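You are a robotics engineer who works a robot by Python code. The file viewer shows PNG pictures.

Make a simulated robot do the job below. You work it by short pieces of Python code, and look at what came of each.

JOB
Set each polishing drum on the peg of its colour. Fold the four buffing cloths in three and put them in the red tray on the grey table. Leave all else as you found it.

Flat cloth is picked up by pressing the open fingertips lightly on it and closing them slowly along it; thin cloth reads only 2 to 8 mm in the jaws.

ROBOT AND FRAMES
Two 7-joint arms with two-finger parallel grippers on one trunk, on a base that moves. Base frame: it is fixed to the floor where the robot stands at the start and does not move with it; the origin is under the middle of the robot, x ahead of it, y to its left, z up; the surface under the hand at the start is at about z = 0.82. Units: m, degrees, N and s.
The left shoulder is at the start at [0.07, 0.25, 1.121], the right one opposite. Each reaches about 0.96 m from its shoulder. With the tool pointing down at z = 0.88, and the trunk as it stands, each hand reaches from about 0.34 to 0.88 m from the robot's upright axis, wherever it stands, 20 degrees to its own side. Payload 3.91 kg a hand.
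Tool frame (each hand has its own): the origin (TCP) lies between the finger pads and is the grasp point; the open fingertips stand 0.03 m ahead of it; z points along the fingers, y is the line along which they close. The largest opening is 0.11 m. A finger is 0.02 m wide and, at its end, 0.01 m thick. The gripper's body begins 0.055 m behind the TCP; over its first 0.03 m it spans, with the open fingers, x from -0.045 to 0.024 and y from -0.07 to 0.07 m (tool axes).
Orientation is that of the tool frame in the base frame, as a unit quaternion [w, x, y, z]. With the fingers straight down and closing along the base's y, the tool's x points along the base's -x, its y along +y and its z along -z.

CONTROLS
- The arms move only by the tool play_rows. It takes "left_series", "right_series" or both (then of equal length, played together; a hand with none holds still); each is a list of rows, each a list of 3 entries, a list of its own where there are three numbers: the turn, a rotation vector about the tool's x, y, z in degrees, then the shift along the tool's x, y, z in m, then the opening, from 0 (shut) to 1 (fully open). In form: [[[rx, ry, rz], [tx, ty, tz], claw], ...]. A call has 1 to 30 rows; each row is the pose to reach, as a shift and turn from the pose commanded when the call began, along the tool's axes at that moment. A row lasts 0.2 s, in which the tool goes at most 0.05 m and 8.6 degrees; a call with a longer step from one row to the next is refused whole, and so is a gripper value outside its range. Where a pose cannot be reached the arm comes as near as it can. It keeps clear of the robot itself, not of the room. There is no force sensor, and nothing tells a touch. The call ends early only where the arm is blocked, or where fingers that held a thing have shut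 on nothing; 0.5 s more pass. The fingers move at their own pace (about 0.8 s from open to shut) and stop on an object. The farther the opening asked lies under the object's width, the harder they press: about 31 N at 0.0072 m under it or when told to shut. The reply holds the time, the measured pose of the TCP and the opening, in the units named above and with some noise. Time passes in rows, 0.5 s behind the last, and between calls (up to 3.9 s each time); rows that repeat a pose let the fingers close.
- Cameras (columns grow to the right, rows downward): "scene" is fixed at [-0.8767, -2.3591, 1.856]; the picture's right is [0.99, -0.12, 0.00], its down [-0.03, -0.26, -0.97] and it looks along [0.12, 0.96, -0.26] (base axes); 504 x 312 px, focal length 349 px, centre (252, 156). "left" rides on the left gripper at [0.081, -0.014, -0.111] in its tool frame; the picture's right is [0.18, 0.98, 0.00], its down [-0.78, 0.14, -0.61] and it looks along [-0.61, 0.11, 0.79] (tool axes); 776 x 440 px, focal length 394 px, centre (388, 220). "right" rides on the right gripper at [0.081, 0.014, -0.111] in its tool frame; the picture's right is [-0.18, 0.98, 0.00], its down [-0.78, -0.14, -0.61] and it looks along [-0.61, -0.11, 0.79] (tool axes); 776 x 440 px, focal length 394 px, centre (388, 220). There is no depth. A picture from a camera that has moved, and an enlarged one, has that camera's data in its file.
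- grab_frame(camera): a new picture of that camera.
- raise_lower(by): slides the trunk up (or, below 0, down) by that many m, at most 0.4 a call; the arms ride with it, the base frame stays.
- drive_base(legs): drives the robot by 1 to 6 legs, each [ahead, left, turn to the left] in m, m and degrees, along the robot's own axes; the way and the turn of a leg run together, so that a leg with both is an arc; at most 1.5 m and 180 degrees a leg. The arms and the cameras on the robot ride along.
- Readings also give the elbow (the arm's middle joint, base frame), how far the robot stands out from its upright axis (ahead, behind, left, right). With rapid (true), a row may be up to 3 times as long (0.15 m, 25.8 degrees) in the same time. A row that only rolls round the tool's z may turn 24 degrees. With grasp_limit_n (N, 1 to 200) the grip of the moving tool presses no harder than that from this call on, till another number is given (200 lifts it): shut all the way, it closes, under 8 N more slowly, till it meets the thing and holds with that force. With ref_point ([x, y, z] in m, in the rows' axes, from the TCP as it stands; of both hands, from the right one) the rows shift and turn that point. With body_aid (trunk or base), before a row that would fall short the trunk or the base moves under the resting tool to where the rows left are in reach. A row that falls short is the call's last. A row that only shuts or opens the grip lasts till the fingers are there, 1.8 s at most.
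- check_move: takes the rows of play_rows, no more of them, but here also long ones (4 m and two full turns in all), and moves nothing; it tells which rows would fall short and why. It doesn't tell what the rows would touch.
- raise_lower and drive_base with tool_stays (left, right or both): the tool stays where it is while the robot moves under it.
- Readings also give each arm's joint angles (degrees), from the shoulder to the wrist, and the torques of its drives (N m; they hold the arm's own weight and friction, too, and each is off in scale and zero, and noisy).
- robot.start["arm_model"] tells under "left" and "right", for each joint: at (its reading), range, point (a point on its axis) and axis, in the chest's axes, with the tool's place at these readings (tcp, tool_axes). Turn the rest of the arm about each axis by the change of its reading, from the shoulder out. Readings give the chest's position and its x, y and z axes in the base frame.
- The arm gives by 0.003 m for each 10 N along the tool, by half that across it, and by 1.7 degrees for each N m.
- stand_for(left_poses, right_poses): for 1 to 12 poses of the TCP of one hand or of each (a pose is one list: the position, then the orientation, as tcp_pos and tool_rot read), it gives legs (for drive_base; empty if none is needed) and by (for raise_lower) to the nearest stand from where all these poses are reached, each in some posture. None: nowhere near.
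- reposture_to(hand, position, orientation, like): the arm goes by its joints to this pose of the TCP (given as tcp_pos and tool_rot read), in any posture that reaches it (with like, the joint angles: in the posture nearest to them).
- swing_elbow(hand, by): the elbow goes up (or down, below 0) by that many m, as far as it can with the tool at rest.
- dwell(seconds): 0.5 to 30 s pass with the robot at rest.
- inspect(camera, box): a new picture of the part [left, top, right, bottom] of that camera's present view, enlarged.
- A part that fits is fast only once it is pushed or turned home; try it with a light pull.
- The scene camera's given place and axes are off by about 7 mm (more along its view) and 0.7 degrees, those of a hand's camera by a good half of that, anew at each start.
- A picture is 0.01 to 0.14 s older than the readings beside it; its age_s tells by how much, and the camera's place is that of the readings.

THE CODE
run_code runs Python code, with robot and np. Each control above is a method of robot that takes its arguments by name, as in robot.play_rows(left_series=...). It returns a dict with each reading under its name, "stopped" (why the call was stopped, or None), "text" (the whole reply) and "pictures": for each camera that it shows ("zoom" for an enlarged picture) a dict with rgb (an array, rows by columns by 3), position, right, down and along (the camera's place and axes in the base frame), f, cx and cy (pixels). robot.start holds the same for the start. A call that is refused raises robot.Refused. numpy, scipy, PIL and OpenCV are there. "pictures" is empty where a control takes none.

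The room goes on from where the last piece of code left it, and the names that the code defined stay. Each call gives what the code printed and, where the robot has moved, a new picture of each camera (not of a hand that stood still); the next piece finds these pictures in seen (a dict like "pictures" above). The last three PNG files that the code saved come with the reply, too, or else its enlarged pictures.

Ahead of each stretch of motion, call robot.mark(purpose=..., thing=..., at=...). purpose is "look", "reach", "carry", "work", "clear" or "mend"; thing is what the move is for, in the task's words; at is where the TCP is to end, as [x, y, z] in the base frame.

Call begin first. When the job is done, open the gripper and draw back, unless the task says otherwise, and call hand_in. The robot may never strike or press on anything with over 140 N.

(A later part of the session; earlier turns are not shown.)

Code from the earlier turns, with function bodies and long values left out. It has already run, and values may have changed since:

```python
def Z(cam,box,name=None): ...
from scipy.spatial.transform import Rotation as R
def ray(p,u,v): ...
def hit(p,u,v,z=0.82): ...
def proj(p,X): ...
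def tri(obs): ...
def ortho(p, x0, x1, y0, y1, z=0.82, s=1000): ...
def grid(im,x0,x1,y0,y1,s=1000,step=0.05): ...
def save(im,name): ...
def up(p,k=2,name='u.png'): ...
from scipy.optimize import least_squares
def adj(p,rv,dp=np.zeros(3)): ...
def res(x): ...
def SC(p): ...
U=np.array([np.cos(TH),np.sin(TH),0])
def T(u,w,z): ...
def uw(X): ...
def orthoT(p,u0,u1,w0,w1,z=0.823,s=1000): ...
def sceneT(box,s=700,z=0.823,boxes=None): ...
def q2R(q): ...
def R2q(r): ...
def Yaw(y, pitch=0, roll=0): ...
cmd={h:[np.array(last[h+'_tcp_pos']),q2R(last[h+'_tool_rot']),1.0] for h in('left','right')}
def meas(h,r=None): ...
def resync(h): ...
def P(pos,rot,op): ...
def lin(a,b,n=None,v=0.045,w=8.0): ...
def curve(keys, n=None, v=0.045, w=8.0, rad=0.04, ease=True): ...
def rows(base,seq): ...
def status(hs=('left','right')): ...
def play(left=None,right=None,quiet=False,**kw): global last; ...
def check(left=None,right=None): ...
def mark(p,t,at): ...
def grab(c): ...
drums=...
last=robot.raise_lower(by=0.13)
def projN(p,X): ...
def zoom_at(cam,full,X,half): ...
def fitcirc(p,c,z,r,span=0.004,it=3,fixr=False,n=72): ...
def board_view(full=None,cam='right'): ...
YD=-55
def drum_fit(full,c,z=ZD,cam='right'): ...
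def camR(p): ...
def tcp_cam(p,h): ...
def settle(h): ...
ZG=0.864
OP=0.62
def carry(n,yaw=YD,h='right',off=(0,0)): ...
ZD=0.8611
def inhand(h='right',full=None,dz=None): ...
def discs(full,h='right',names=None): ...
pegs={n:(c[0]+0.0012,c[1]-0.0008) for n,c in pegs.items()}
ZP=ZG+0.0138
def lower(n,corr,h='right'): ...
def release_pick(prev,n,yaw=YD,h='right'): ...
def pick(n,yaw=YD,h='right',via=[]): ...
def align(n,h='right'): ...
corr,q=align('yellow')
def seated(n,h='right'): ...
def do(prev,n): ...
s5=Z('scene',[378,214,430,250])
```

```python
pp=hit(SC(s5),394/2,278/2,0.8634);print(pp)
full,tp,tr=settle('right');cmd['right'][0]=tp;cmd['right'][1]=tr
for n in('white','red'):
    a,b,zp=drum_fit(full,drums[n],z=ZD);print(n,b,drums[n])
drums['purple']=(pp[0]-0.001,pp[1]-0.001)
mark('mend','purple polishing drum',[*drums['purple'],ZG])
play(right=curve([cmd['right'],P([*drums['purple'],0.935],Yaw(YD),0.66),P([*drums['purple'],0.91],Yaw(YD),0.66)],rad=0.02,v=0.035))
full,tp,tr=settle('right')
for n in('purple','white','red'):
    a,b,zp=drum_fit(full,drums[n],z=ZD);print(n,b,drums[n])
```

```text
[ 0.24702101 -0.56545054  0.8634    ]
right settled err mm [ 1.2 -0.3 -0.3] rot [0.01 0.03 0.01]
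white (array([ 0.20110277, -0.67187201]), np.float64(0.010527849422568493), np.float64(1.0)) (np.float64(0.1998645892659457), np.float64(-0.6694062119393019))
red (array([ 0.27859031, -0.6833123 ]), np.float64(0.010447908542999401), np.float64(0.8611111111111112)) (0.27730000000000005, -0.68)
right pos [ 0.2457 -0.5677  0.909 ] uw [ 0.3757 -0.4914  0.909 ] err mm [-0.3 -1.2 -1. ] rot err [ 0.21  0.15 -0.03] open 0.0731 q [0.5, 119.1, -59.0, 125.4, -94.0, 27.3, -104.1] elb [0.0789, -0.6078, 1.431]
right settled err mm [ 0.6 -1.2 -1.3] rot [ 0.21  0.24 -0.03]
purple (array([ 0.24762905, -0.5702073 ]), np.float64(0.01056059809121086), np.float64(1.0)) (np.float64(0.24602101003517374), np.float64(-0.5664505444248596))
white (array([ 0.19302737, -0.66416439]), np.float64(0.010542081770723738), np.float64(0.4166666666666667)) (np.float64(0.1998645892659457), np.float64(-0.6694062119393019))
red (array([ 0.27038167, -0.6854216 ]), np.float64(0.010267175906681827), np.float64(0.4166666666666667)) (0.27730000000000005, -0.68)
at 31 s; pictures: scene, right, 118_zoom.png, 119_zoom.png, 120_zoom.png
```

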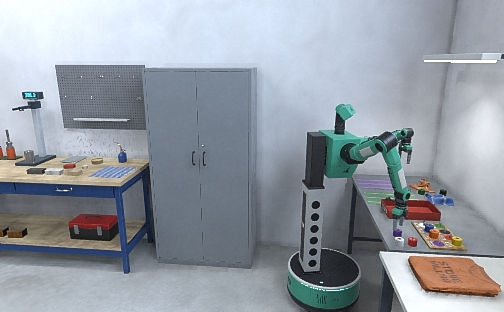

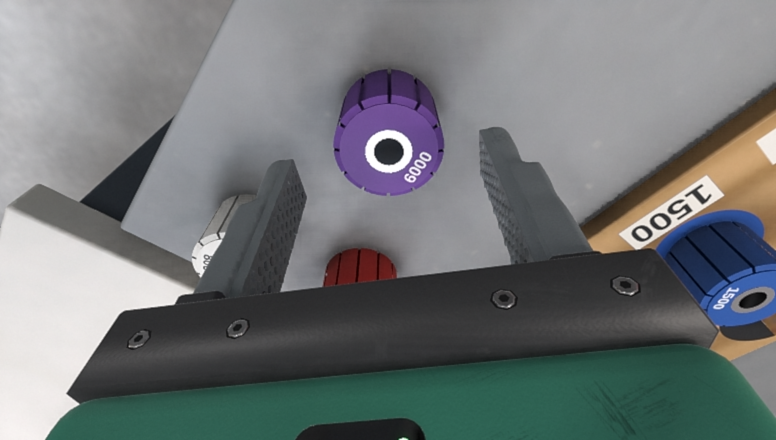

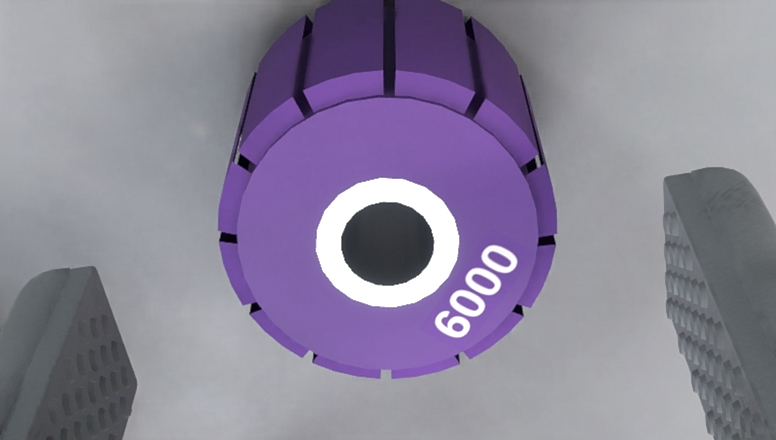

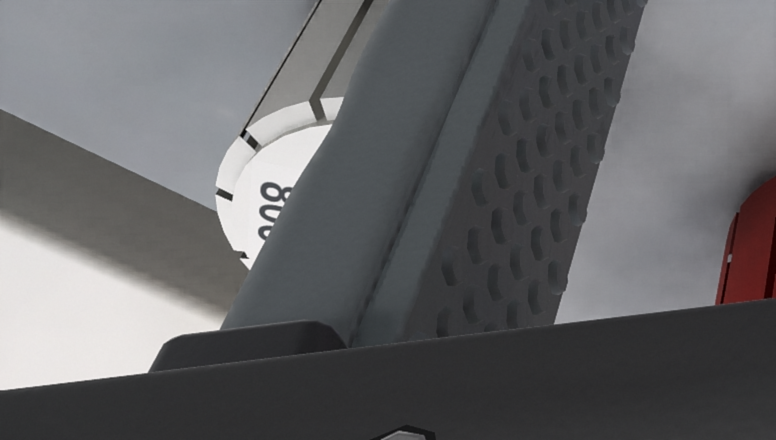

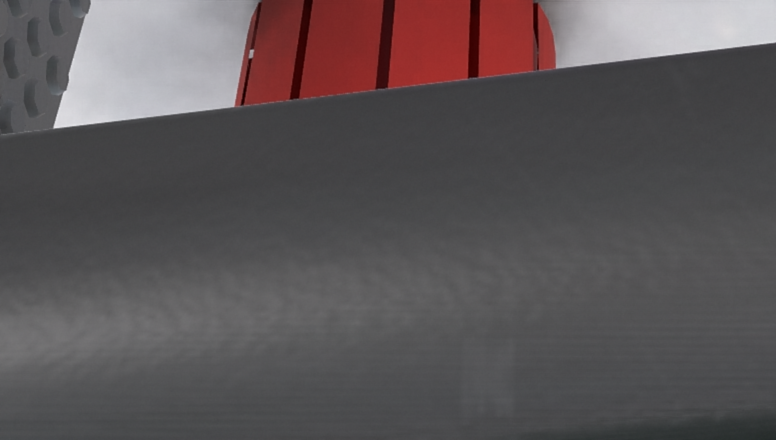

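```python
drums['white']=(0.2011,-0.6715);drums['red']=(0.2786,-0.6828)
cmd['right'][0]=tp;cmd['right'][1]=tr
drums['purple']=(0.2476,-0.5700)
mark('mend','purple polishing drum',[*drums['purple'],ZG])
play(right=curve([cmd['right'],P([*drums['purple'],0.89],Yaw(YD),OP),P([*drums['purple'],ZG],Yaw(YD),OP)],n=4),quiet=True)
play(right=[P([*drums['purple'],ZG],Yaw(YD),0.3)])
full,tp,tr=settle('right');c,r_,tp,zp=inhand('right',full);print(c,r_,tp,(c-tp[:2])*1e3)
```

```text
right pos [ 0.2466 -0.5694  0.8649] uw [ 0.377  -0.4928  0.8649] err mm [-1.   0.6  0.9] rot err [-0.15 -0.05  0.08] open 0.0488 q [-1.4, 112.2, -59.0, 121.8, -103.5, 27.8, -97.4] elb [0.0841, -0.6269, 1.386]
right settled err mm [-0.   0.4  0.4] rot [-0.14 -0.05  0.04]
[ 0.24724343 -0.57005413] 0.010516507912446925 [ 0.24755158 -0.56963314  0.86441976] [-0.30814773 -0.4209943 ]
at 33 s; pictures: scene, right, 125_zoom.png
```

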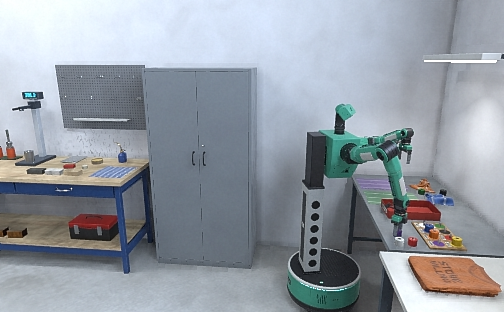

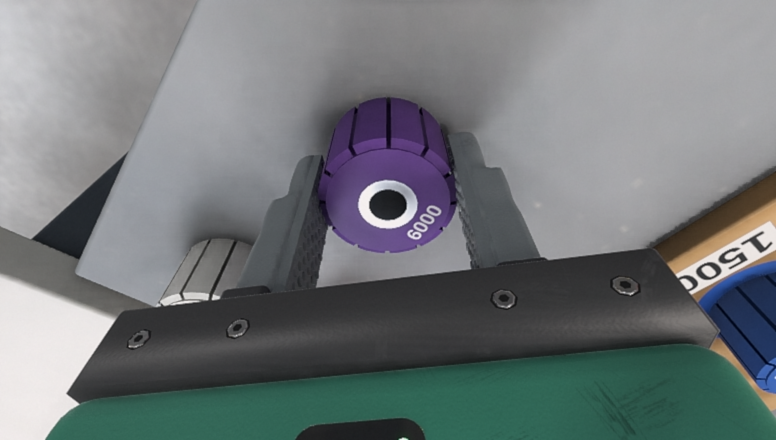

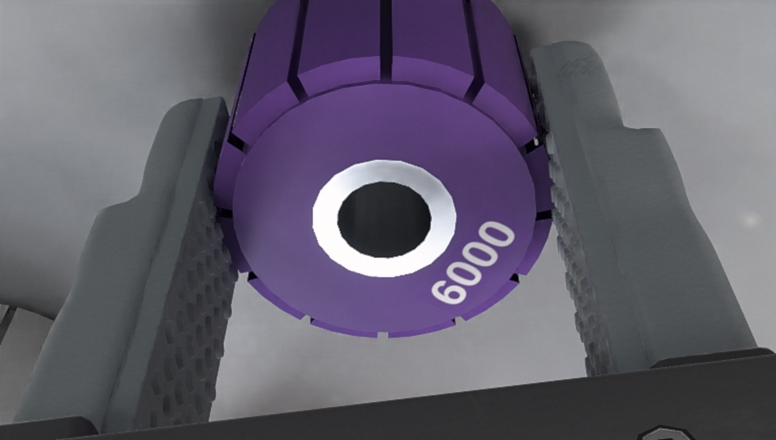

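```python
def carry(n,yaw=YD,h='right',off=(0,0)):
    c=np.array(pegs[n])+off
    mark('carry',n+' polishing drum',[*c,ZG+0.014])
    s=curve([cmd[h],P([*cmd[h][0][:2],0.935],cmd[h][1],0.3),P([*c,0.935],Yaw(yaw),0.3),P([*c,0.917],Yaw(yaw),0.3)],rad=0.022,v=0.038)
    assert play(**{h:s})
def finish(n,off=(-0.0005,-0.001),yaw=YD):
    carry(n,off=off,yaw=yaw);corr,q=align(n)
    assert q>0.4 and np.linalg.norm(corr)<0.005
    lower(n,corr);seated(n)
finish('purple')
```

```text
right pos [ 0.422  -0.7102  0.9192] uw [ 0.5813 -0.587   0.9192] err mm [-0.6  0.3  2.2] rot err [-0.15 -0.05 -0.03] open 0.0488 q [-0.9, 94.3, -25.5, 86.0, -83.6, 63.7, -131.4] elb [0.0878, -0.6498, 1.272]
right settled err mm [0.2 0.2 1.7] rot [-0.18 -0.12 -0.02]
disc purple [ 0.425  -0.7121] 0.68 d [ 1.9 -2.6] free [ 0.4251 -0.7123] 0.0322
drum [ 0.4225 -0.7108] 0.01051 in hand mm [-0.3 -0.4] corr mm [ 2.5 -1.3]
right pos [ 0.4242 -0.7108  0.8803] uw [ 0.5836 -0.5871  0.8803] err mm [-0.9  1.   2.5] rot err [-0.05 -0.1  -0.03] open 0.0488 q [-0.2, 87.6, -24.1, 83.0, -89.6, 65.3, -131.6] elb [0.0879, -0.649, 1.226]
right settled err mm [-0.1  0.9  1.9] rot [-0.12 -0.05 -0.02]
seat z 0.8797 ring 0.0105
at 36 s; pictures: scene, right, 129_zoom.png, 130_zoom.png, 133_zoom.png
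```

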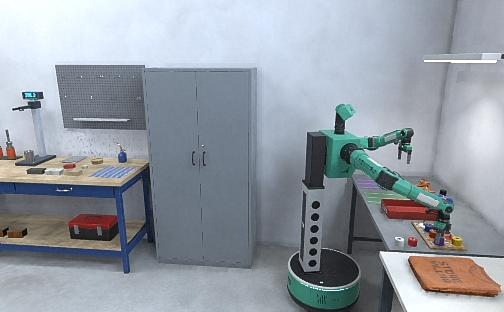

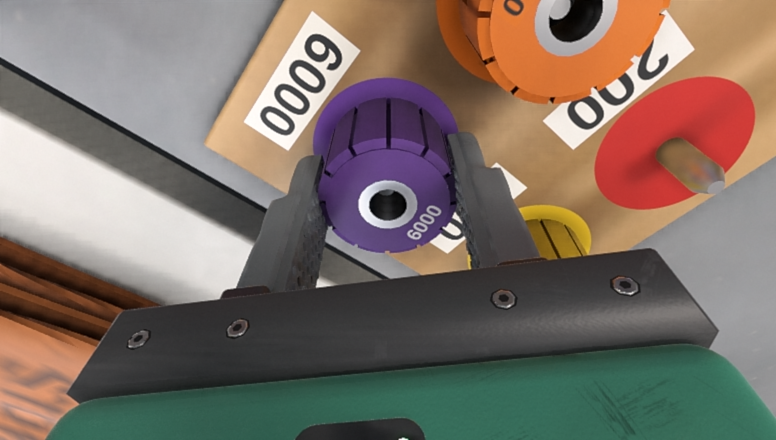

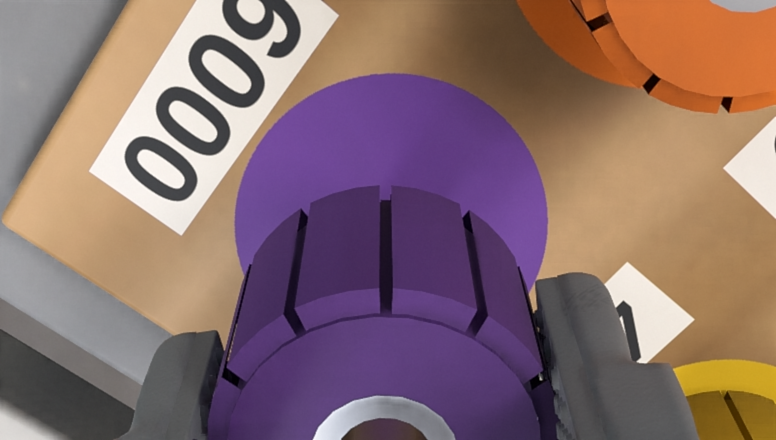

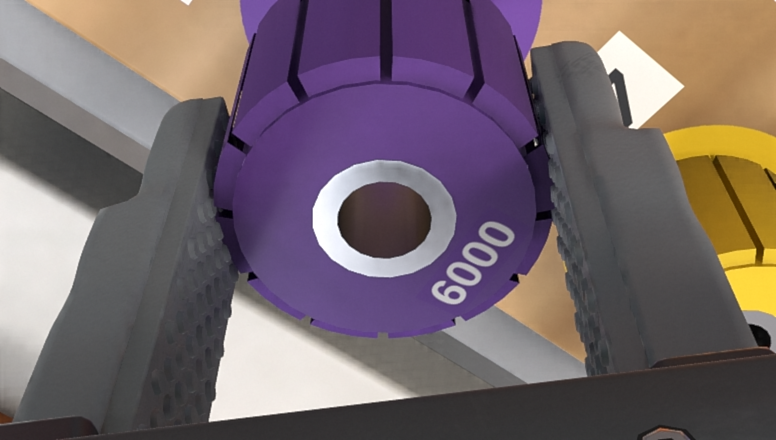

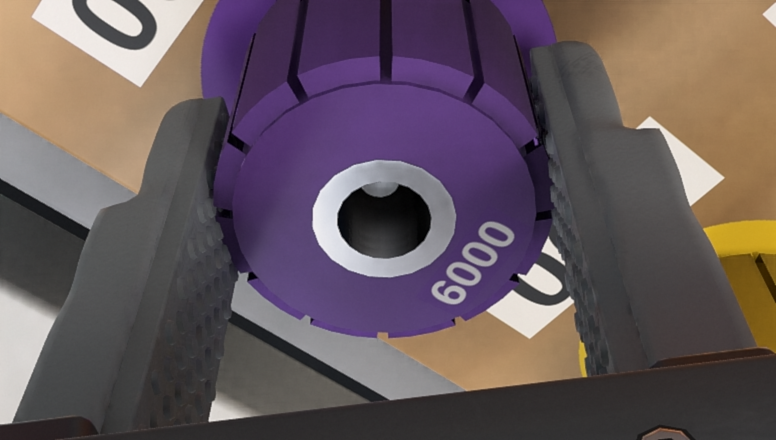

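```python
full,tp,tr=settle('right');cmd['right'][0]=tp
def do(prev,n):
    release_pick(prev,n)
    full,tp,tr=settle('right');c,r_,tp,zp=inhand('right',full);print('grip off',np.round((c-tp[:2])*1e3,1),r_)
    assert np.linalg.norm(c-tp[:2])<0.004
    finish(n,off=(0.0005,-0.002))
do('purple','red');do('red','white')
```

```text
right settled err mm [-0.1  0.9  1.9] rot [-0.12 -0.05 -0.02]
right pos [ 0.2774 -0.6832  0.8635] uw [ 0.4344 -0.5958  0.8635] err mm [-1.2 -0.4 -0.5] rot err [-0.11 -0.2  -0.03] open 0.049 q [0.1, 109.5, -58.2, 102.3, -72.9, 31.0, -133.2] elb [0.0802, -0.633, 1.369]
right settled err mm [-0.2 -0.5 -1.2] rot [-0.09 -0.18 -0.02]
grip off [ 0.7 -2.6] 0.010816987222511527
right pos [ 0.5346 -0.6594  0.9176] uw [ 0.6782 -0.5105  0.9176] err mm [-1.1  0.   0.6] rot err [-0.21 -0.15 -0.18] open 0.0488 q [25.6, 65.0, -19.1, 76.5, -114.1, 92.3, -129.2] elb [0.1631, -0.6099, 1.1019]
right settled err mm [-0.1  0.2  0.2] rot [-0.16 -0.13 -0.23]
disc red [ 0.5337 -0.6596] 0.71 d [-1.5 -2.2] free [ 0.5336 -0.6596] 0.0318
drum [ 0.5363 -0.6619] 0.0108 in hand mm [ 0.6 -2.6] corr mm [-2.6  2.2]
right pos [ 0.5326 -0.6579  0.8784] uw [ 0.6759 -0.5095  0.8784] err mm [-0.5 -0.7  0.6] rot err [-0.21 -0.15 -0.18] open 0.0488 q [23.2, 63.0, -19.5, 74.7, -115.7, 88.7, -130.0] elb [0.161, -0.6039, 1.086]
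right settled err mm [ 0.5 -1.   0. ] rot [-0.27 -0.14 -0.21]
seat z 0.8778 ring 0.01081
Traceback (most recent call last):
  File "code23", line 8, in <module>
    do('purple','red');do('red','white')
    ~~^^^^^^^^^^^^^^^^
  File "code23", line 7, in do
    finish(n,off=(0.0005,-0.002))
    ~~~~~~^^^^^^^^^^^^^^^^^^^^^^^
  File "code22", line 10, in finish
    lower(n,corr);seated(n)
                  ~~~~~~^^^
  File "code17", line 4, in seated
    assert abs(tp[2]-ZP)<0.002 and abs(r_-0.0105)<0.0002
           ^^^^^^^^^^^^^^^^^^^^^^^^^^^^^^^^^^^^^^^^^^^^^
AssertionError
at 44 s; pictures: scene, right, 143_zoom.png, 144_zoom.png, 147_zoom.png
```

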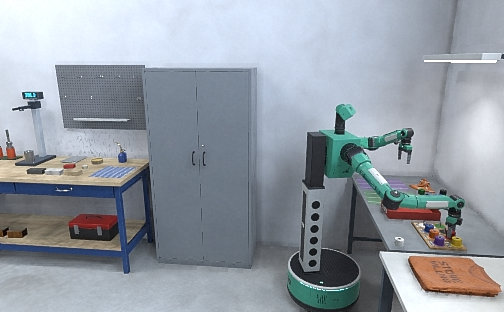

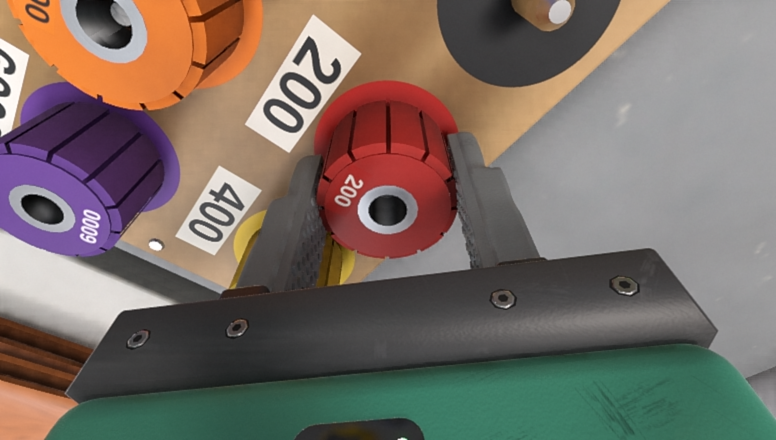

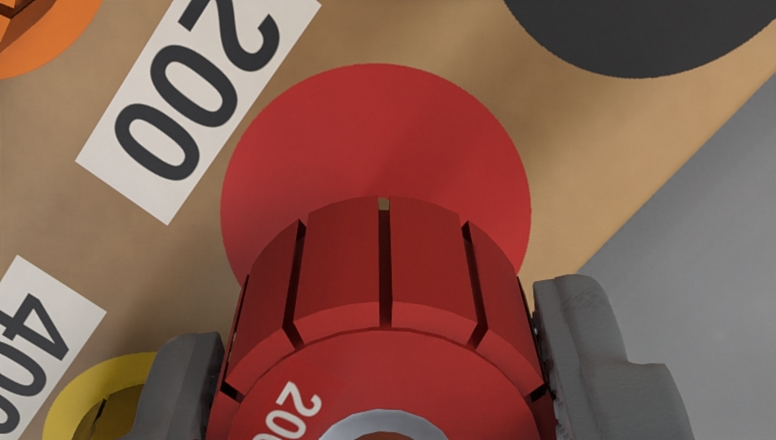

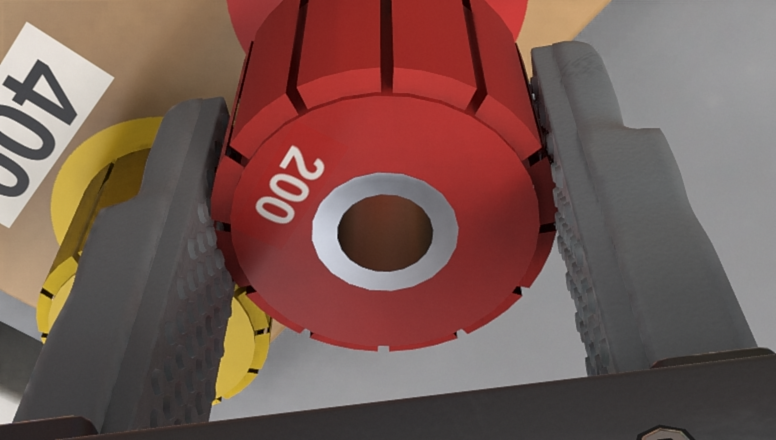

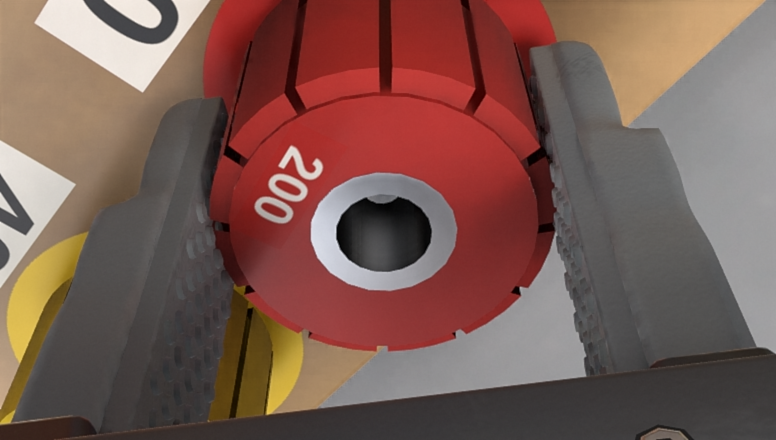

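```python
mark('carry','red polishing drum',cmd['right'][0]-[0,0,0.0025])
play(right=[P(cmd['right'][0]-[0,0,0.0025],cmd['right'][1],.3)],quiet=True)
def grip_dz(h='right'):
    full=grab(h);c,r_,tp,zp=inhand(h,full)
    return (ZD-ZG)+ (r_/0.0105-1)*0.111
def finish(n,off=(0,-0.001),yaw=YD,h='right',do_carry=True):
    global ZP
    dz=grip_dz(h);print('grip dz',dz)
    if do_carry: carry(n,off=off,yaw=yaw,h=h)
    full,tp,tr=settle(h);d=discs(full,h,[n]);c,r_,tp,zp=inhand(h,full,dz=dz)
    corr=d[n][0]-c;print('in hand',np.round((c-tp[:2])*1e3,1),r_,'corr',np.round(corr*1e3,1))
    assert d[n][2]>0.4 and np.linalg.norm(corr)<0.006
    ZP=ZG+0.0138-(dz-(ZD-ZG))
    lower(n,corr,h)
    full,tp,tr=settle(h);c,r_,tp,zp=inhand(h,full,dz=dz);print('seat',tp[2]-ZP,r_)
release_pick('red','white')
full,tp,tr=settle('right');c,r_,tp,zp=inhand('right',full);print('grip off',np.round((c-tp[:2])*1e3,1),r_)
assert np.linalg.norm(c-tp[:2])<0.005
finish('white')
```

```text
right pos [ 0.2004 -0.6719  0.8634] uw [ 0.357  -0.6035  0.8634] err mm [-0.7 -0.4 -0.6] rot err [-0.   -0.26  0.23] open 0.0497 q [6.2, 114.1, -73.9, 109.1, -73.3, 21.3, -136.1] elb [0.06, -0.6229, 1.397]
right settled err mm [-0.1 -0.6 -1.2] rot [-0.09 -0.25  0.14]
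grip off [ 1.1 -3.1] 0.010783882539433975
grip dz 0.00022381887417252883
right pos [ 0.4786 -0.4835  0.9173] uw [ 0.5814 -0.3534  0.9173] err mm [-1.4  0.4  0.3] rot err [-0.16 -0.3   0.23] open 0.0497 q [-49.7, 117.5, 13.1, 107.9, -83.3, 47.1, -94.4] elb [0.226, -0.6031, 1.358]
right settled err mm [-0.4  0.3 -0.4] rot [-0.11 -0.35  0.12]
disc white [ 0.4824 -0.482 ] 0.42 d [2.4 0.9] free [ 0.4828 -0.4819] 0.0316
in hand [ 0.3 -0.9] 0.010493631809271837 corr [2.5 2.5]
right pos [ 0.4803 -0.4773  0.8756] uw [ 0.5815 -0.3469  0.8756] err mm [-2.2  4.1  0.9] rot err [ 0.51 -0.26  0.33] open 0.0497 q [-58.4, 120.0, 15.3, 105.1, -83.8, 41.2, -93.3] elb [0.255, -0.5931, 1.342]
right settled err mm [-1.4  3.8  0.3] rot [ 0.43 -0.31  0.22]
seat 0.0002612646899329274 0.010357566754794907
at 53 s; pictures: scene, right, 159_zoom.png, 160_zoom.png, 163_zoom.png
```

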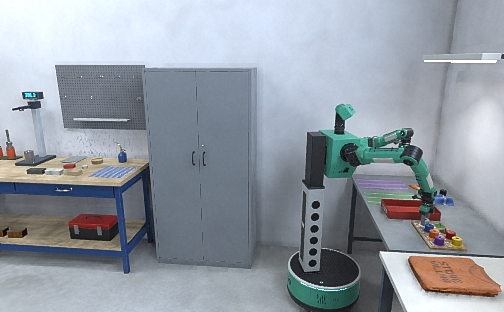

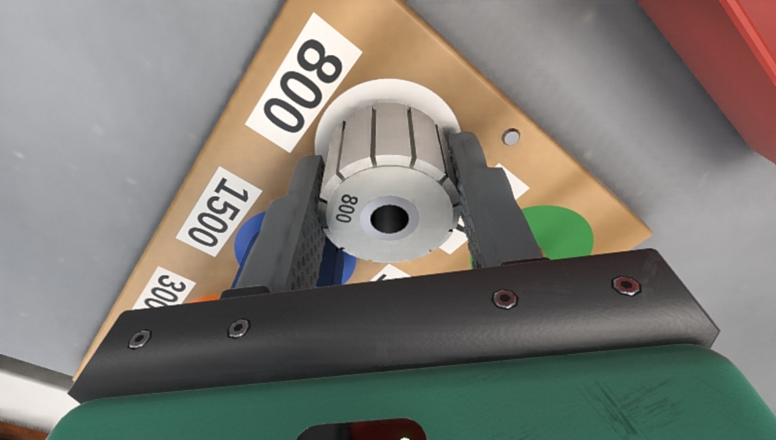

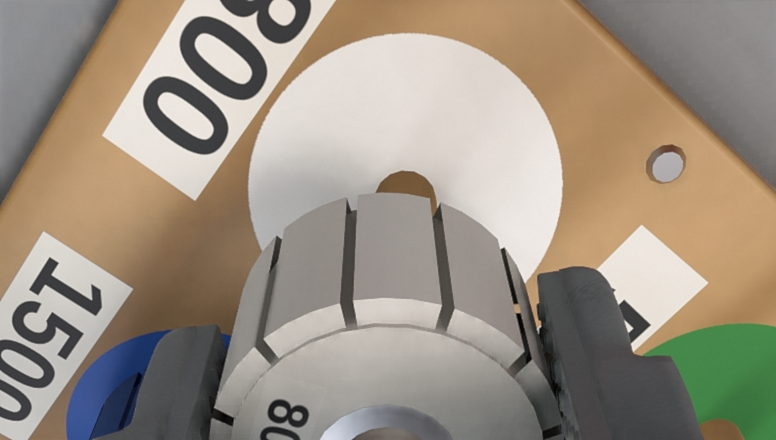

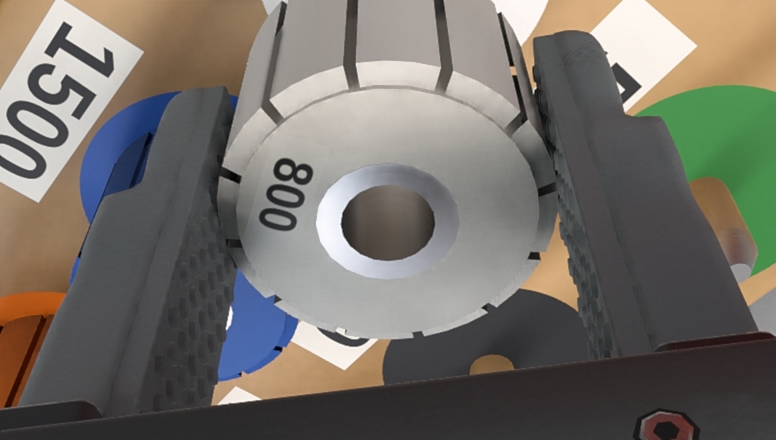

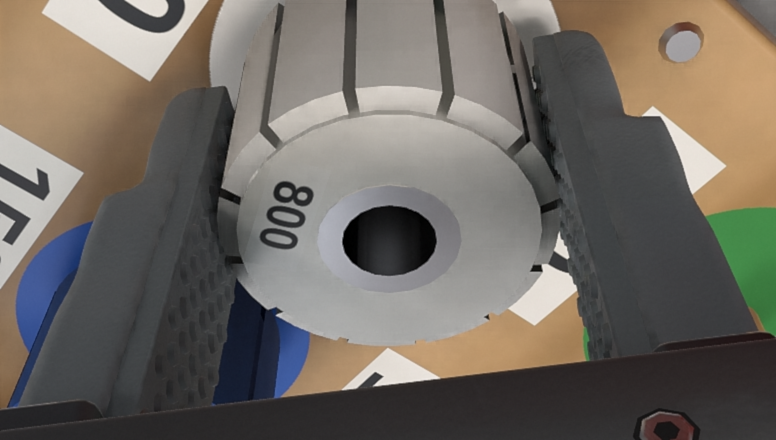

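```python
full,tp,tr=settle('right');print(tp,cmd['right'][0],last['right_joint torques'])
s5=Z('scene',[405,208,447,234]);up(s5,2,'a.png')
zz=Z('right',[290,60,500,280]);up(zz,2,'b.png')
print(discs(full,'right',['white','green','blue']))
```

```text
right settled err mm [-1.4  3.8  0.3] rot [ 0.43 -0.31  0.22]
[ 0.48106866 -0.4775154   0.87493745] [ 0.48251498 -0.48136521  0.87467618] [23.16, 6.59, 3.11, -6.31, -1.81, 0.65, -0.23]
disc white [ 0.4772 -0.485 ] 0.39 d [-2.8 -2.1] free [ 0.4766 -0.4849] 0.031
disc blue [ 0.4573 -0.5566] 0.39 d [-3.7  1.8] free [ 0.4571 -0.5563] 0.0317
disc green [ 0.5734 -0.507 ] 0.36 d [ 0.4 -0.7] free [ 0.5736 -0.5059] 0.0319
{'white': (array([ 0.47722476, -0.4849721 ]), 0.0319, np.float64(0.3888888888888889)), 'blue': (array([ 0.45727985, -0.5566328 ]), 0.0319, np.float64(0.3888888888888889)), 'green': (array([ 0.57339045, -0.50695721]), 0.0319, np.float64(0.3611111111111111))}
at 53 s; pictures: a.png, b.png
```

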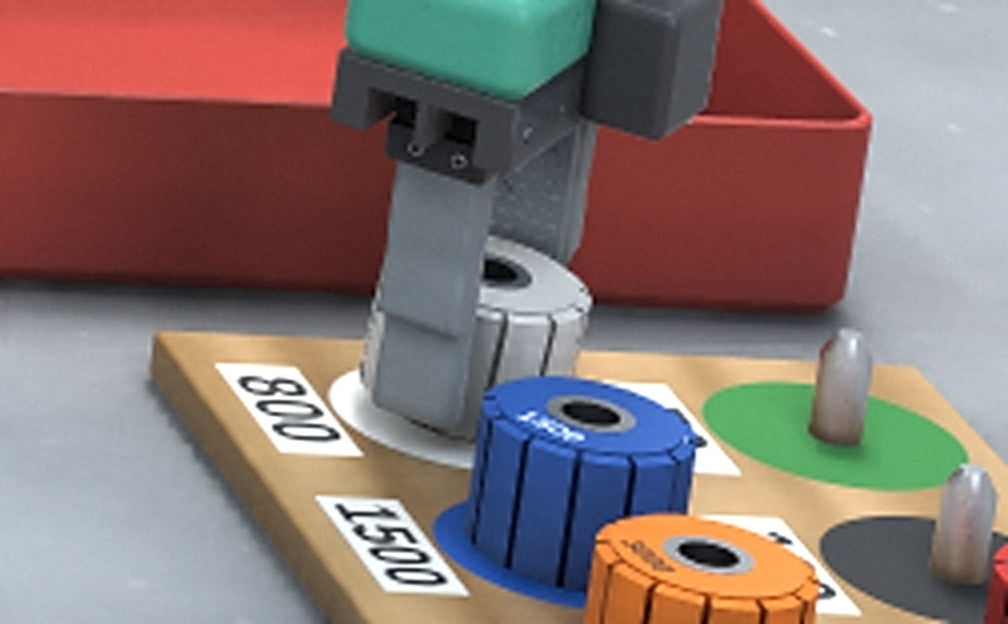

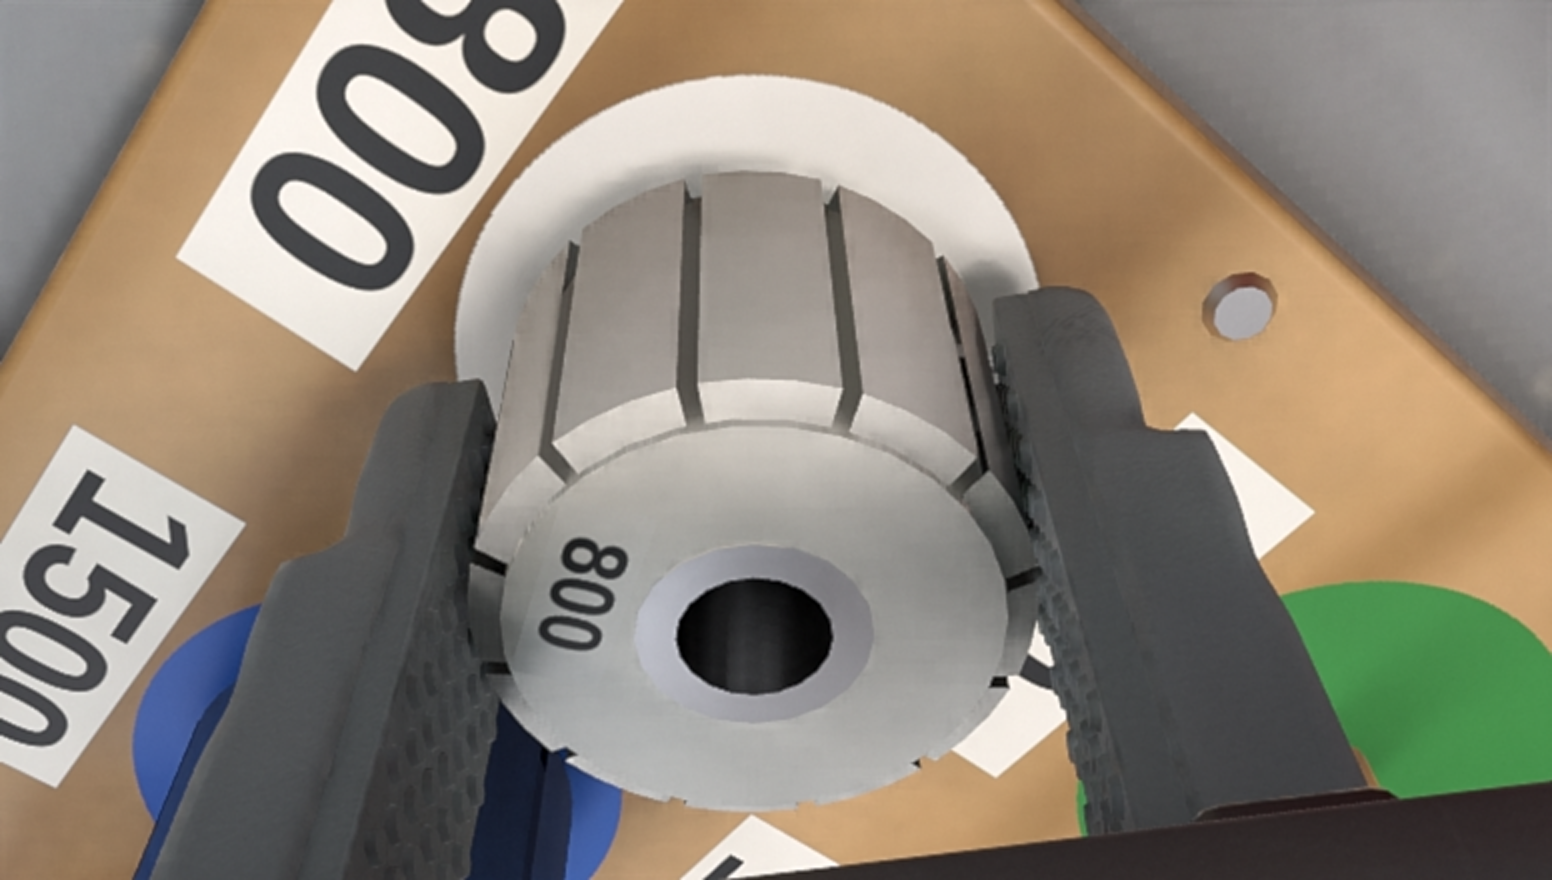

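```python
mark('clear','white polishing drum',[tp[0],tp[1],0.97])
c=cmd['right'][0][:2]*0.5+tp[:2]*0.5
play(right=[P([*c,0.8765],cmd['right'][1],OP)]*2+curve([P([*c,0.8765],cmd['right'][1],OP),P([*c,0.97],Yaw(YD),0.66)],v=0.04))
full,tp,tr=settle('right')
s5=Z('scene',[405,208,469,248]);up(s5,2,'a.png')
for n in('white','blue','orange'):
    a,b,zp=drum_fit(full,pegs[n],z=ZD+0.0138);print(n,a,b,pegs[n])
sc=SC(Z('scene',[400,0,504,200]));up(sc,2,'b.png')
```

```text
right pos [ 0.4802 -0.4798  0.9704] uw [ 0.582  -0.3494  0.9704] err mm [-1.6 -0.4  0.4] rot err [ 0.04 -0.41  0.23] open 0.0727 q [-39.9, 116.2, 11.1, 110.5, -80.2, 53.8, -96.0] elb [0.201, -0.6071, 1.3769]
right settled err mm [-0.9 -0.5 -0.2] rot [ 0.03 -0.33  0.16]
white (array([ 0.48097411, -0.47886155]), np.float64(0.006777514795684969), np.float64(0.9861111111111112)) (array([ 0.48097125, -0.4788284 ]), np.float64(0.010367732260670262), np.float64(1.0)) (0.48, -0.4829)
blue (array([ 0.46292395, -0.55418753]), np.float64(0.006812519278273718), np.float64(0.7916666666666666)) (array([ 0.46282366, -0.55421733]), np.float64(0.010512623079662246), np.float64(0.7916666666666666)) (0.46099999999999997, -0.5584)
orange (array([ 0.45013773, -0.64166153]), np.float64(0.005512951448599567), np.float64(0.4722222222222222)) (array([ 0.4515154 , -0.64269135]), np.float64(0.010060772137460075), np.float64(0.3333333333333333)) (0.4421, -0.6339)
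at 55 s; pictures: scene, right, a.png, b.png
```

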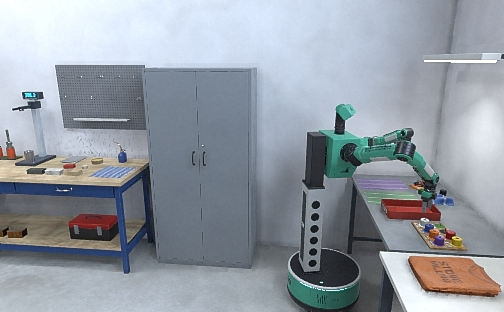

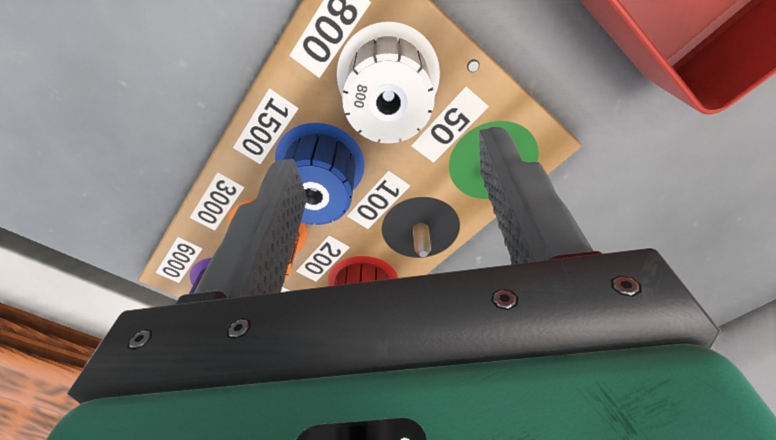

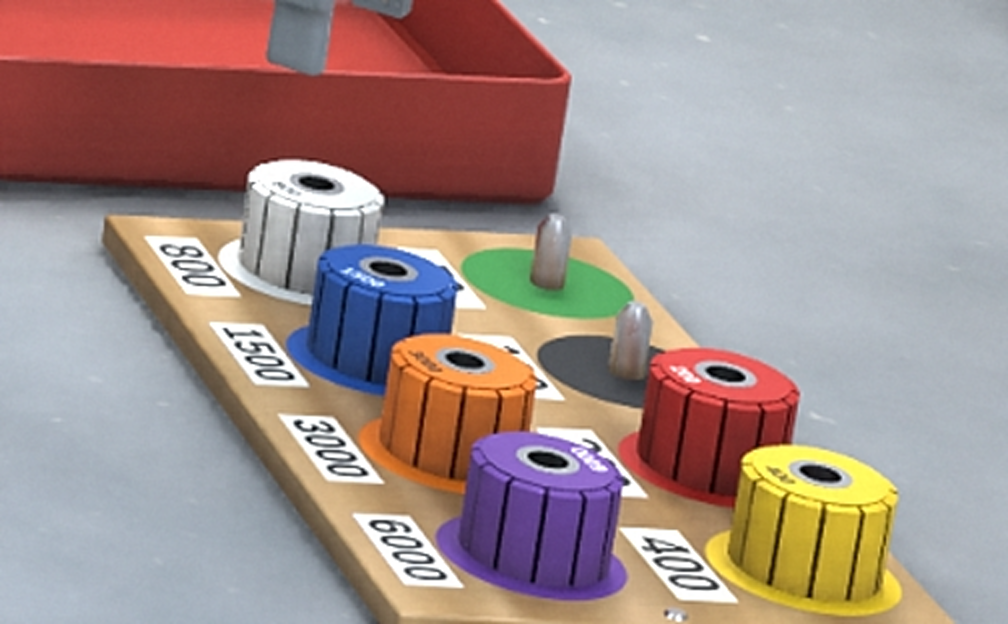

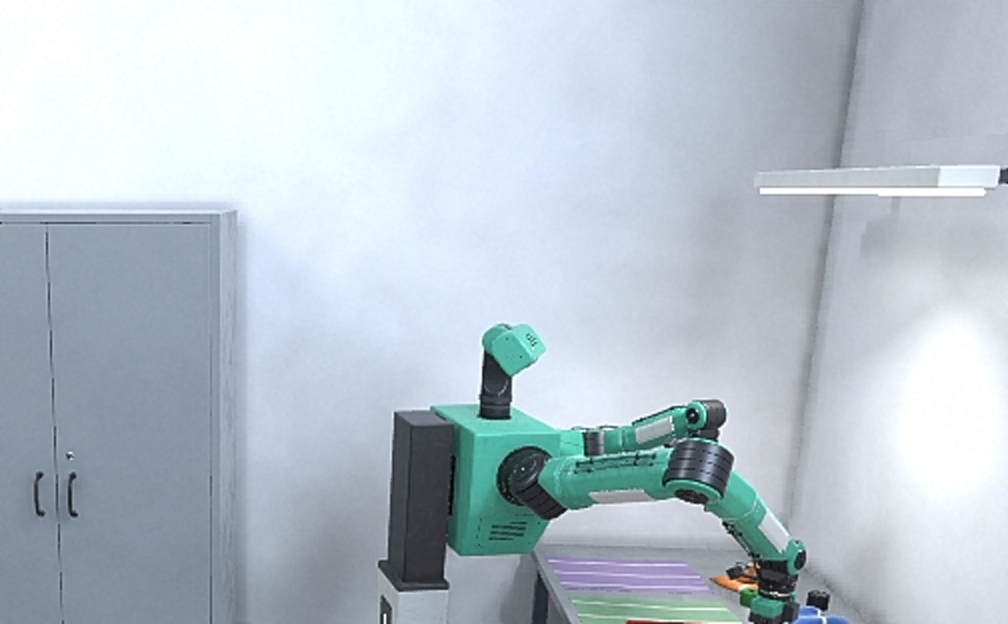

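```python
AM=robot.start['arm_model']
def fk(h,q):
    m=AM[h];Rr=R.identity();t=np.zeros(3);pts=[];axs=[]
    for i in range(7):
        p=np.array(m['point'][i]);a=np.array(m['axis'][i]);a/=np.linalg.norm(a)
        pts.append(Rr.apply(p)+t);axs.append(Rr.apply(a))
        Ri=R.from_rotvec(a*np.radians(q[i]-m['at'][i]))
        t=Rr.apply(p-Ri.apply(p))+t;Rr=Rr*Ri
    tcp=Rr.apply(m['tcp'])+t;rot=Rr*R.from_matrix(np.array(m['tool_axes']).T)
    return tcp,rot,np.array(pts),np.array(axs)
def chest(r=None):
    r=r or last; return np.array(r['chest position']),R.from_matrix(np.array(r['chest axes']).T)
def chest_at(ub,wb,hd,z=1.251): return T(ub,wb,z)+0,R.from_euler('z',hd-14,degrees=True)
def ik(h,pos,rot,q0,C=None,qref=None,elb=None,wq=0.0005):
    C=C or chest();p=C[1].inv().apply(pos-C[0]);r=C[1].inv()*rot;rg=np.array(AM[h]['range'])
    qref=np.array(q0 if qref is None else qref,float)
    def f(q):
        t,ro,pts,_=fk(h,q);o=[(t-p)*100,(ro*r.inv()).as_rotvec()*30,(q-qref)*wq]
        if elb is not None:o.append([(C[0][2]+pts[3][2]-elb)*1.0])
        return np.concatenate(o)
    s=least_squares(f,np.clip(q0,rg[:,0]+1.01,rg[:,1]-1.01),bounds=(rg[:,0]+1,rg[:,1]-1),x_scale=30,max_nfev=60)
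    t,ro,pts,_=fk(h,s.x)
    return s.x,np.linalg.norm(t-p),np.degrees((ro*r.inv()).magnitude()),C[0]+C[1].apply(pts[3])
C=chest()
for h in('left','right'):
    t,ro,pts,_=fk(h,last[h+'_joint angles']);print(C[0]+C[1].apply(t),last[h+'_tcp_pos'],C[0]+C[1].apply(pts[3]),last[h+'_elbow'])
# room corner
for uv in[(862,5),(790,540)]:
    o,d=ray(sc,uv[0]/2,uv[1]/2);t=(1.025-o@U)/(d@U);print('corner',uw(o+t*d))
o,d=ray(sc,560/2,543/2);print('table left edge',uw(hit(sc,533/2,545/2,0.822)),uw(hit(sc,790/2,556/2,0.822)))
def TY(y,pitch=0,roll=0): return Yaw(y-14,pitch,roll)
qR0=[60,30,-40,80,-100,95,-120]
for st in[(0.19,0.02,25),(0.2,0.03,14),(0.17,0.03,30)]:
    Cc=chest_at(*st);print(st)
    for nm,p,y in[('green',T(.766,.252,.864),25),('black',T(.927,.247,.864),25),('black hi',T(.927,.247,.95),25),('peg',T(.677,-.353,.878),-20),('peg',T(.677,-.431,.878),-20)]:
        q,e,er,el=ik('right',p,TY(y),qR0,Cc,elb=1.15);print(' ',nm,np.round(q),round(e,4),round(er,1),np.round(uw(el),2))
```

```text
[ 0.56466846 -0.01342848  1.15491383] [0.5685, -0.0151, 1.1527] [0.4624471  0.30548871 1.18774263] [0.4619, 0.306, 1.188]
[ 0.47710581 -0.47785845  0.97304571] [0.4802, -0.4798, 0.9704] [ 0.20166873 -0.60724284  1.37653145] [0.201, -0.6071, 1.3769]
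corner [1.025      0.72247954 2.31497428]
corner [1.025      0.7011112  0.86287748]
table left edge [0.29386615 0.70173625 0.822     ] [1.02083601 0.67558711 0.822     ]
(0.19, 0.02, 25)
  green [  74.   17.  -96.   77. -103.   76. -117.] 0.0 0.0 [ 0.73 -0.11  1.14]
  black [  74.    8.  -89.   39.  -99.   77. -148.] 0.0 0.0 [ 0.72 -0.05  1.14]
  black hi [  74.   10.  -72.   48. -112.   90. -145.] 0.0 0.0 [ 0.72 -0.06  1.15]
  peg [ 103.  109. -132.  122. -110.   68. -117.] 0.0001 0.0 [ 0.41 -0.57  1.21]
  peg [  91.  113. -121.  115. -104.   63. -130.] 0.0001 0.0 [ 0.38 -0.58  1.24]
(0.2, 0.03, 14)
  green [  75.    3.  -98.   69. -101.   76. -123.] 0.0 0.0 [ 0.7  -0.1   1.14]
  black [  73.  -19.  -72.    6. -115.   76. -166.] 0.0014 0.2 [0.64 0.03 1.15]
  black hi [  74.  -10.  -62.   29. -124.   90. -156.] 0.0 0.0 [ 0.67 -0.02  1.15]
  peg [  28.   90.  -59.  119. -106.   63. -113.] 0.0 0.0 [ 0.44 -0.58  1.24]
  peg [ 117.  100. -143.  112. -105.   68. -129.] 0.0001 0.0 [ 0.37 -0.59  1.21]
(0.17, 0.03, 30)
  green [  73.   25.  -94.   81. -103.   77. -117.] 0.0 0.0 [ 0.73 -0.11  1.14]
  black [  73.   17.  -88.   45.  -99.   77. -146.] 0.0 0.0 [ 0.72 -0.05  1.14]
  black hi [  73.   19.  -72.   52. -110.   90. -145.] 0.0 0.0 [ 0.73 -0.07  1.15]
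  peg [  96.  115. -125.  119. -108.   66. -121.] 0.0001 0.0 [ 0.4  -0.55  1.23]
  peg [  91.  120. -120.  112. -102.   63. -135.] 0.0 0.0 [ 0.37 -0.55  1.24]
at 55 s; pictures: none, as the robot has not moved
```

```python
L2=grab('left');box2=(0.3,1.1,-0.1,0.9)
save(grid(orthoT(L2,*box2,s=1000),*box2,s=1000,step=0.1),'a.png')
box=(0.2,1.15,-0.3,0.9)
save(grid(sceneT(box,s=800,boxes=[[330,150,504,290],[345,165,429,217],[380,165,464,217]]),*box,s=800,step=0.1),'o.png')
```

```text
at 55 s; pictures: a.png, o.png
```

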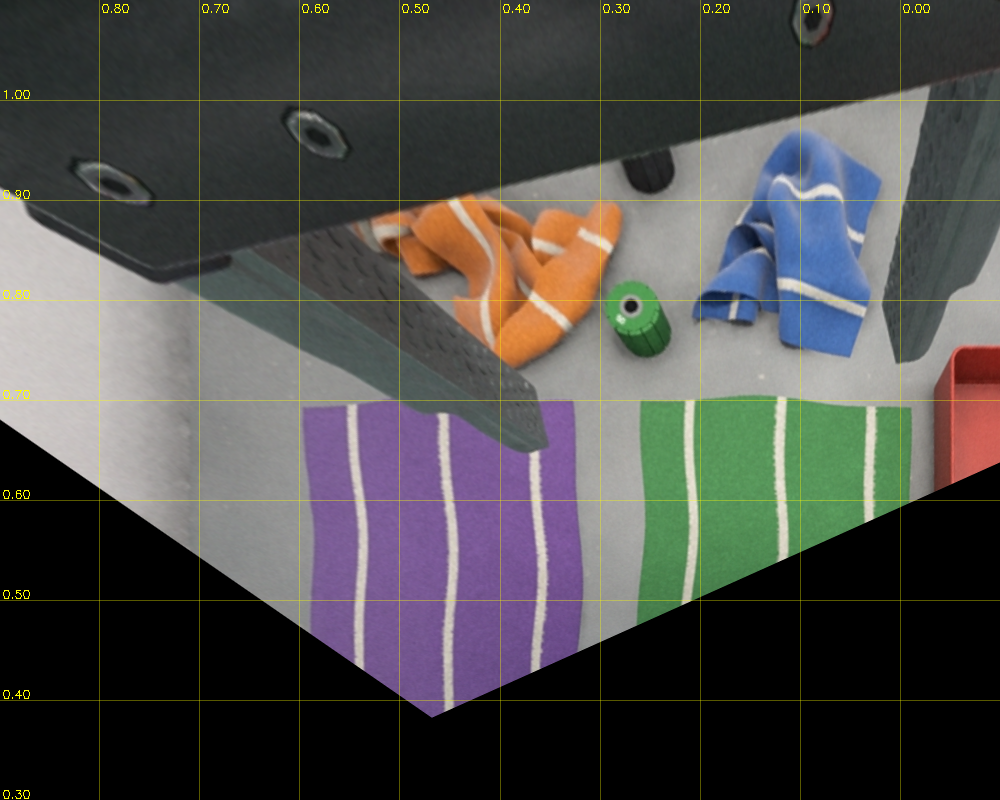

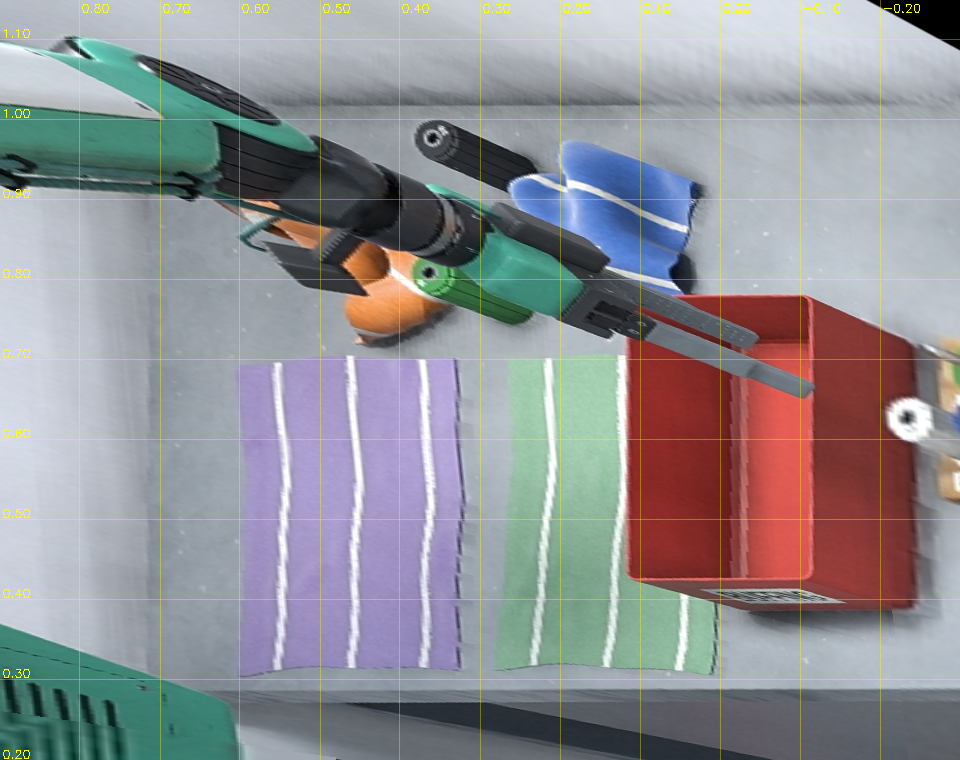

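```python
def jac(h,q):
    t,ro,pts,ax=fk(h,q);return t,ro,pts,np.r_[np.cross(ax,t-pts).T,ax.T]
def simarm(h,q,seq,C=None,Wt=np.ones(7),k0=0.0,qn=None,sub=2):
    C=C or chest();q=np.array(q,float);rg=np.array(AM[h]['range']);out=[]
    for p,r,_ in seq:
        pp=C[1].inv().apply(p-C[0]);rr=C[1].inv()*r
        for it in range(4):
            t,ro,pts,J=jac(h,q);e=np.r_[pp-t,(rr*ro.inv()).as_rotvec()]
            w=Wt.copy()
            for _ in range(3):
                Jw=J*w;dq=np.degrees(w*(Jw.T@np.linalg.solve(Jw@Jw.T+1e-5*np.eye(6),e)))
                bad=((q+dq<rg[:,0])|(q+dq>rg[:,1]))&(w>0)
                if not bad.any():break
                w[bad]=0
            if k0 and it==0:
                n=np.linalg.svd(J)[2][-1];dq+=k0*n*(n@((rg.mean(1) if qn is None else qn)-q))
            dq*=min(1,25/np.abs(dq).max()) if np.abs(dq).max()>0 else 1
            q=np.clip(q+dq,rg[:,0],rg[:,1])
        t,ro,pts,J=jac(h,q);out.append((q.copy(),C[0]+C[1].apply(pts[3]),np.linalg.norm(t-pp)))
    return out
data=[([0.3725,-0.4441,1.208],0,[18.4,105.7,-1.3,126.4,-67.6,95.0,-145.3]),([0.3422,-0.4292,0.9526],-55,[11.2,96.8,-36.2,133.9,-103.0,67.3,-81.3]),([0.341,-0.4321,0.8635],-55,[5.8,87.1,-40.9,127.5,-115.7,64.9,-80.4]),
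([0.4596,-0.5588,0.9174],-55,[16.3,81.9,-31.1,102.8,-101.3,77.3,-107.6]),([0.4585,-0.5585,0.8783],-55,[14.8,79.1,-32.8,100.5,-104.4,74.6,-108.0]),([0.2597,-0.4185,0.8627],-55,[1.6,96.8,-50.7,137.3,-126.4,53.4,-68.5]),([0.5138,-0.7341,0.9173],-55,[29.2,70.5,-26.5,66.4,-107.2,86.4,-138.8]),([0.5134,-0.7339,0.8788],-55,[27.9,68.3,-27.8,63.7,-108.1,82.7,-139.8]),([0.2691,-0.5143,0.8631],-55,[1.2,106.6,-54.3,126.8,-112.0,38.2,-86.1]),([0.4395,-0.6339,0.9171],-55,[2.8,89.4,-23.4,95.7,-92.9,69.3,-118.6]),([0.4404,-0.6325,0.8781],-55,[3.3,84.1,-24.3,93.2,-97.7,69.3,-118.9]),([0.253,-0.5885,0.8634],-55,[-1.1,111.8,-58.8,118.5,-97.1,27.8,-104.5]),([0.3106,-0.6292,0.9358],-55,[4.4,115.8,-52.1,112.2,-76.0,39.0,-123.0])]
for (a,ya,qa),(b,yb,qb) in zip(data,data[1:]):
    s=lin(P(a,Yaw(ya),1),P(b,Yaw(yb),1),v=0.02,w=4)
    print(np.round(simarm('right',qa,s)[-1][0]),qb)
```

```text
[  11.   96.  -36.  133. -103.   68.  -82.] [11.2, 96.8, -36.2, 133.9, -103.0, 67.3, -81.3]
[   6.   87.  -41.  127. -115.   65.  -81.] [5.8, 87.1, -40.9, 127.5, -115.7, 64.9, -80.4]
[  18.   81.  -32.  102. -101.   78. -108.] [16.3, 81.9, -31.1, 102.8, -101.3, 77.3, -107.6]
[  15.   78.  -33.  100. -104.   75. -109.] [14.8, 79.1, -32.8, 100.5, -104.4, 74.6, -108.0]
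[  -2.   97.  -47.  137. -126.   53.  -69.] [1.6, 96.8, -50.7, 137.3, -126.4, 53.4, -68.5]
[  32.   71.  -30.   65. -106.   86. -139.] [29.2, 70.5, -26.5, 66.4, -107.2, 86.4, -138.8]
[  29.   67.  -28.   62. -109.   84. -141.] [27.9, 68.3, -27.8, 63.7, -108.1, 82.7, -139.8]
[  -8.  108.  -48.  126. -112.   35.  -85.] [1.2, 106.6, -54.3, 126.8, -112.0, 38.2, -86.1]
[   9.   88.  -29.   95.  -93.   70. -119.] [2.8, 89.4, -23.4, 95.7, -92.9, 69.3, -118.6]
[   3.   83.  -24.   92.  -98.   70. -119.] [3.3, 84.1, -24.3, 93.2, -97.7, 69.3, -118.9]
[  -8.  113.  -54.  118.  -96.   25. -104.] [-1.1, 111.8, -58.8, 118.5, -97.1, 27.8, -104.5]
[   4.  115.  -52.  112.  -76.   39. -123.] [4.4, 115.8, -52.1, 112.2, -76.0, 39.0, -123.0]
at 55 s; pictures: none, as the robot has not moved
```

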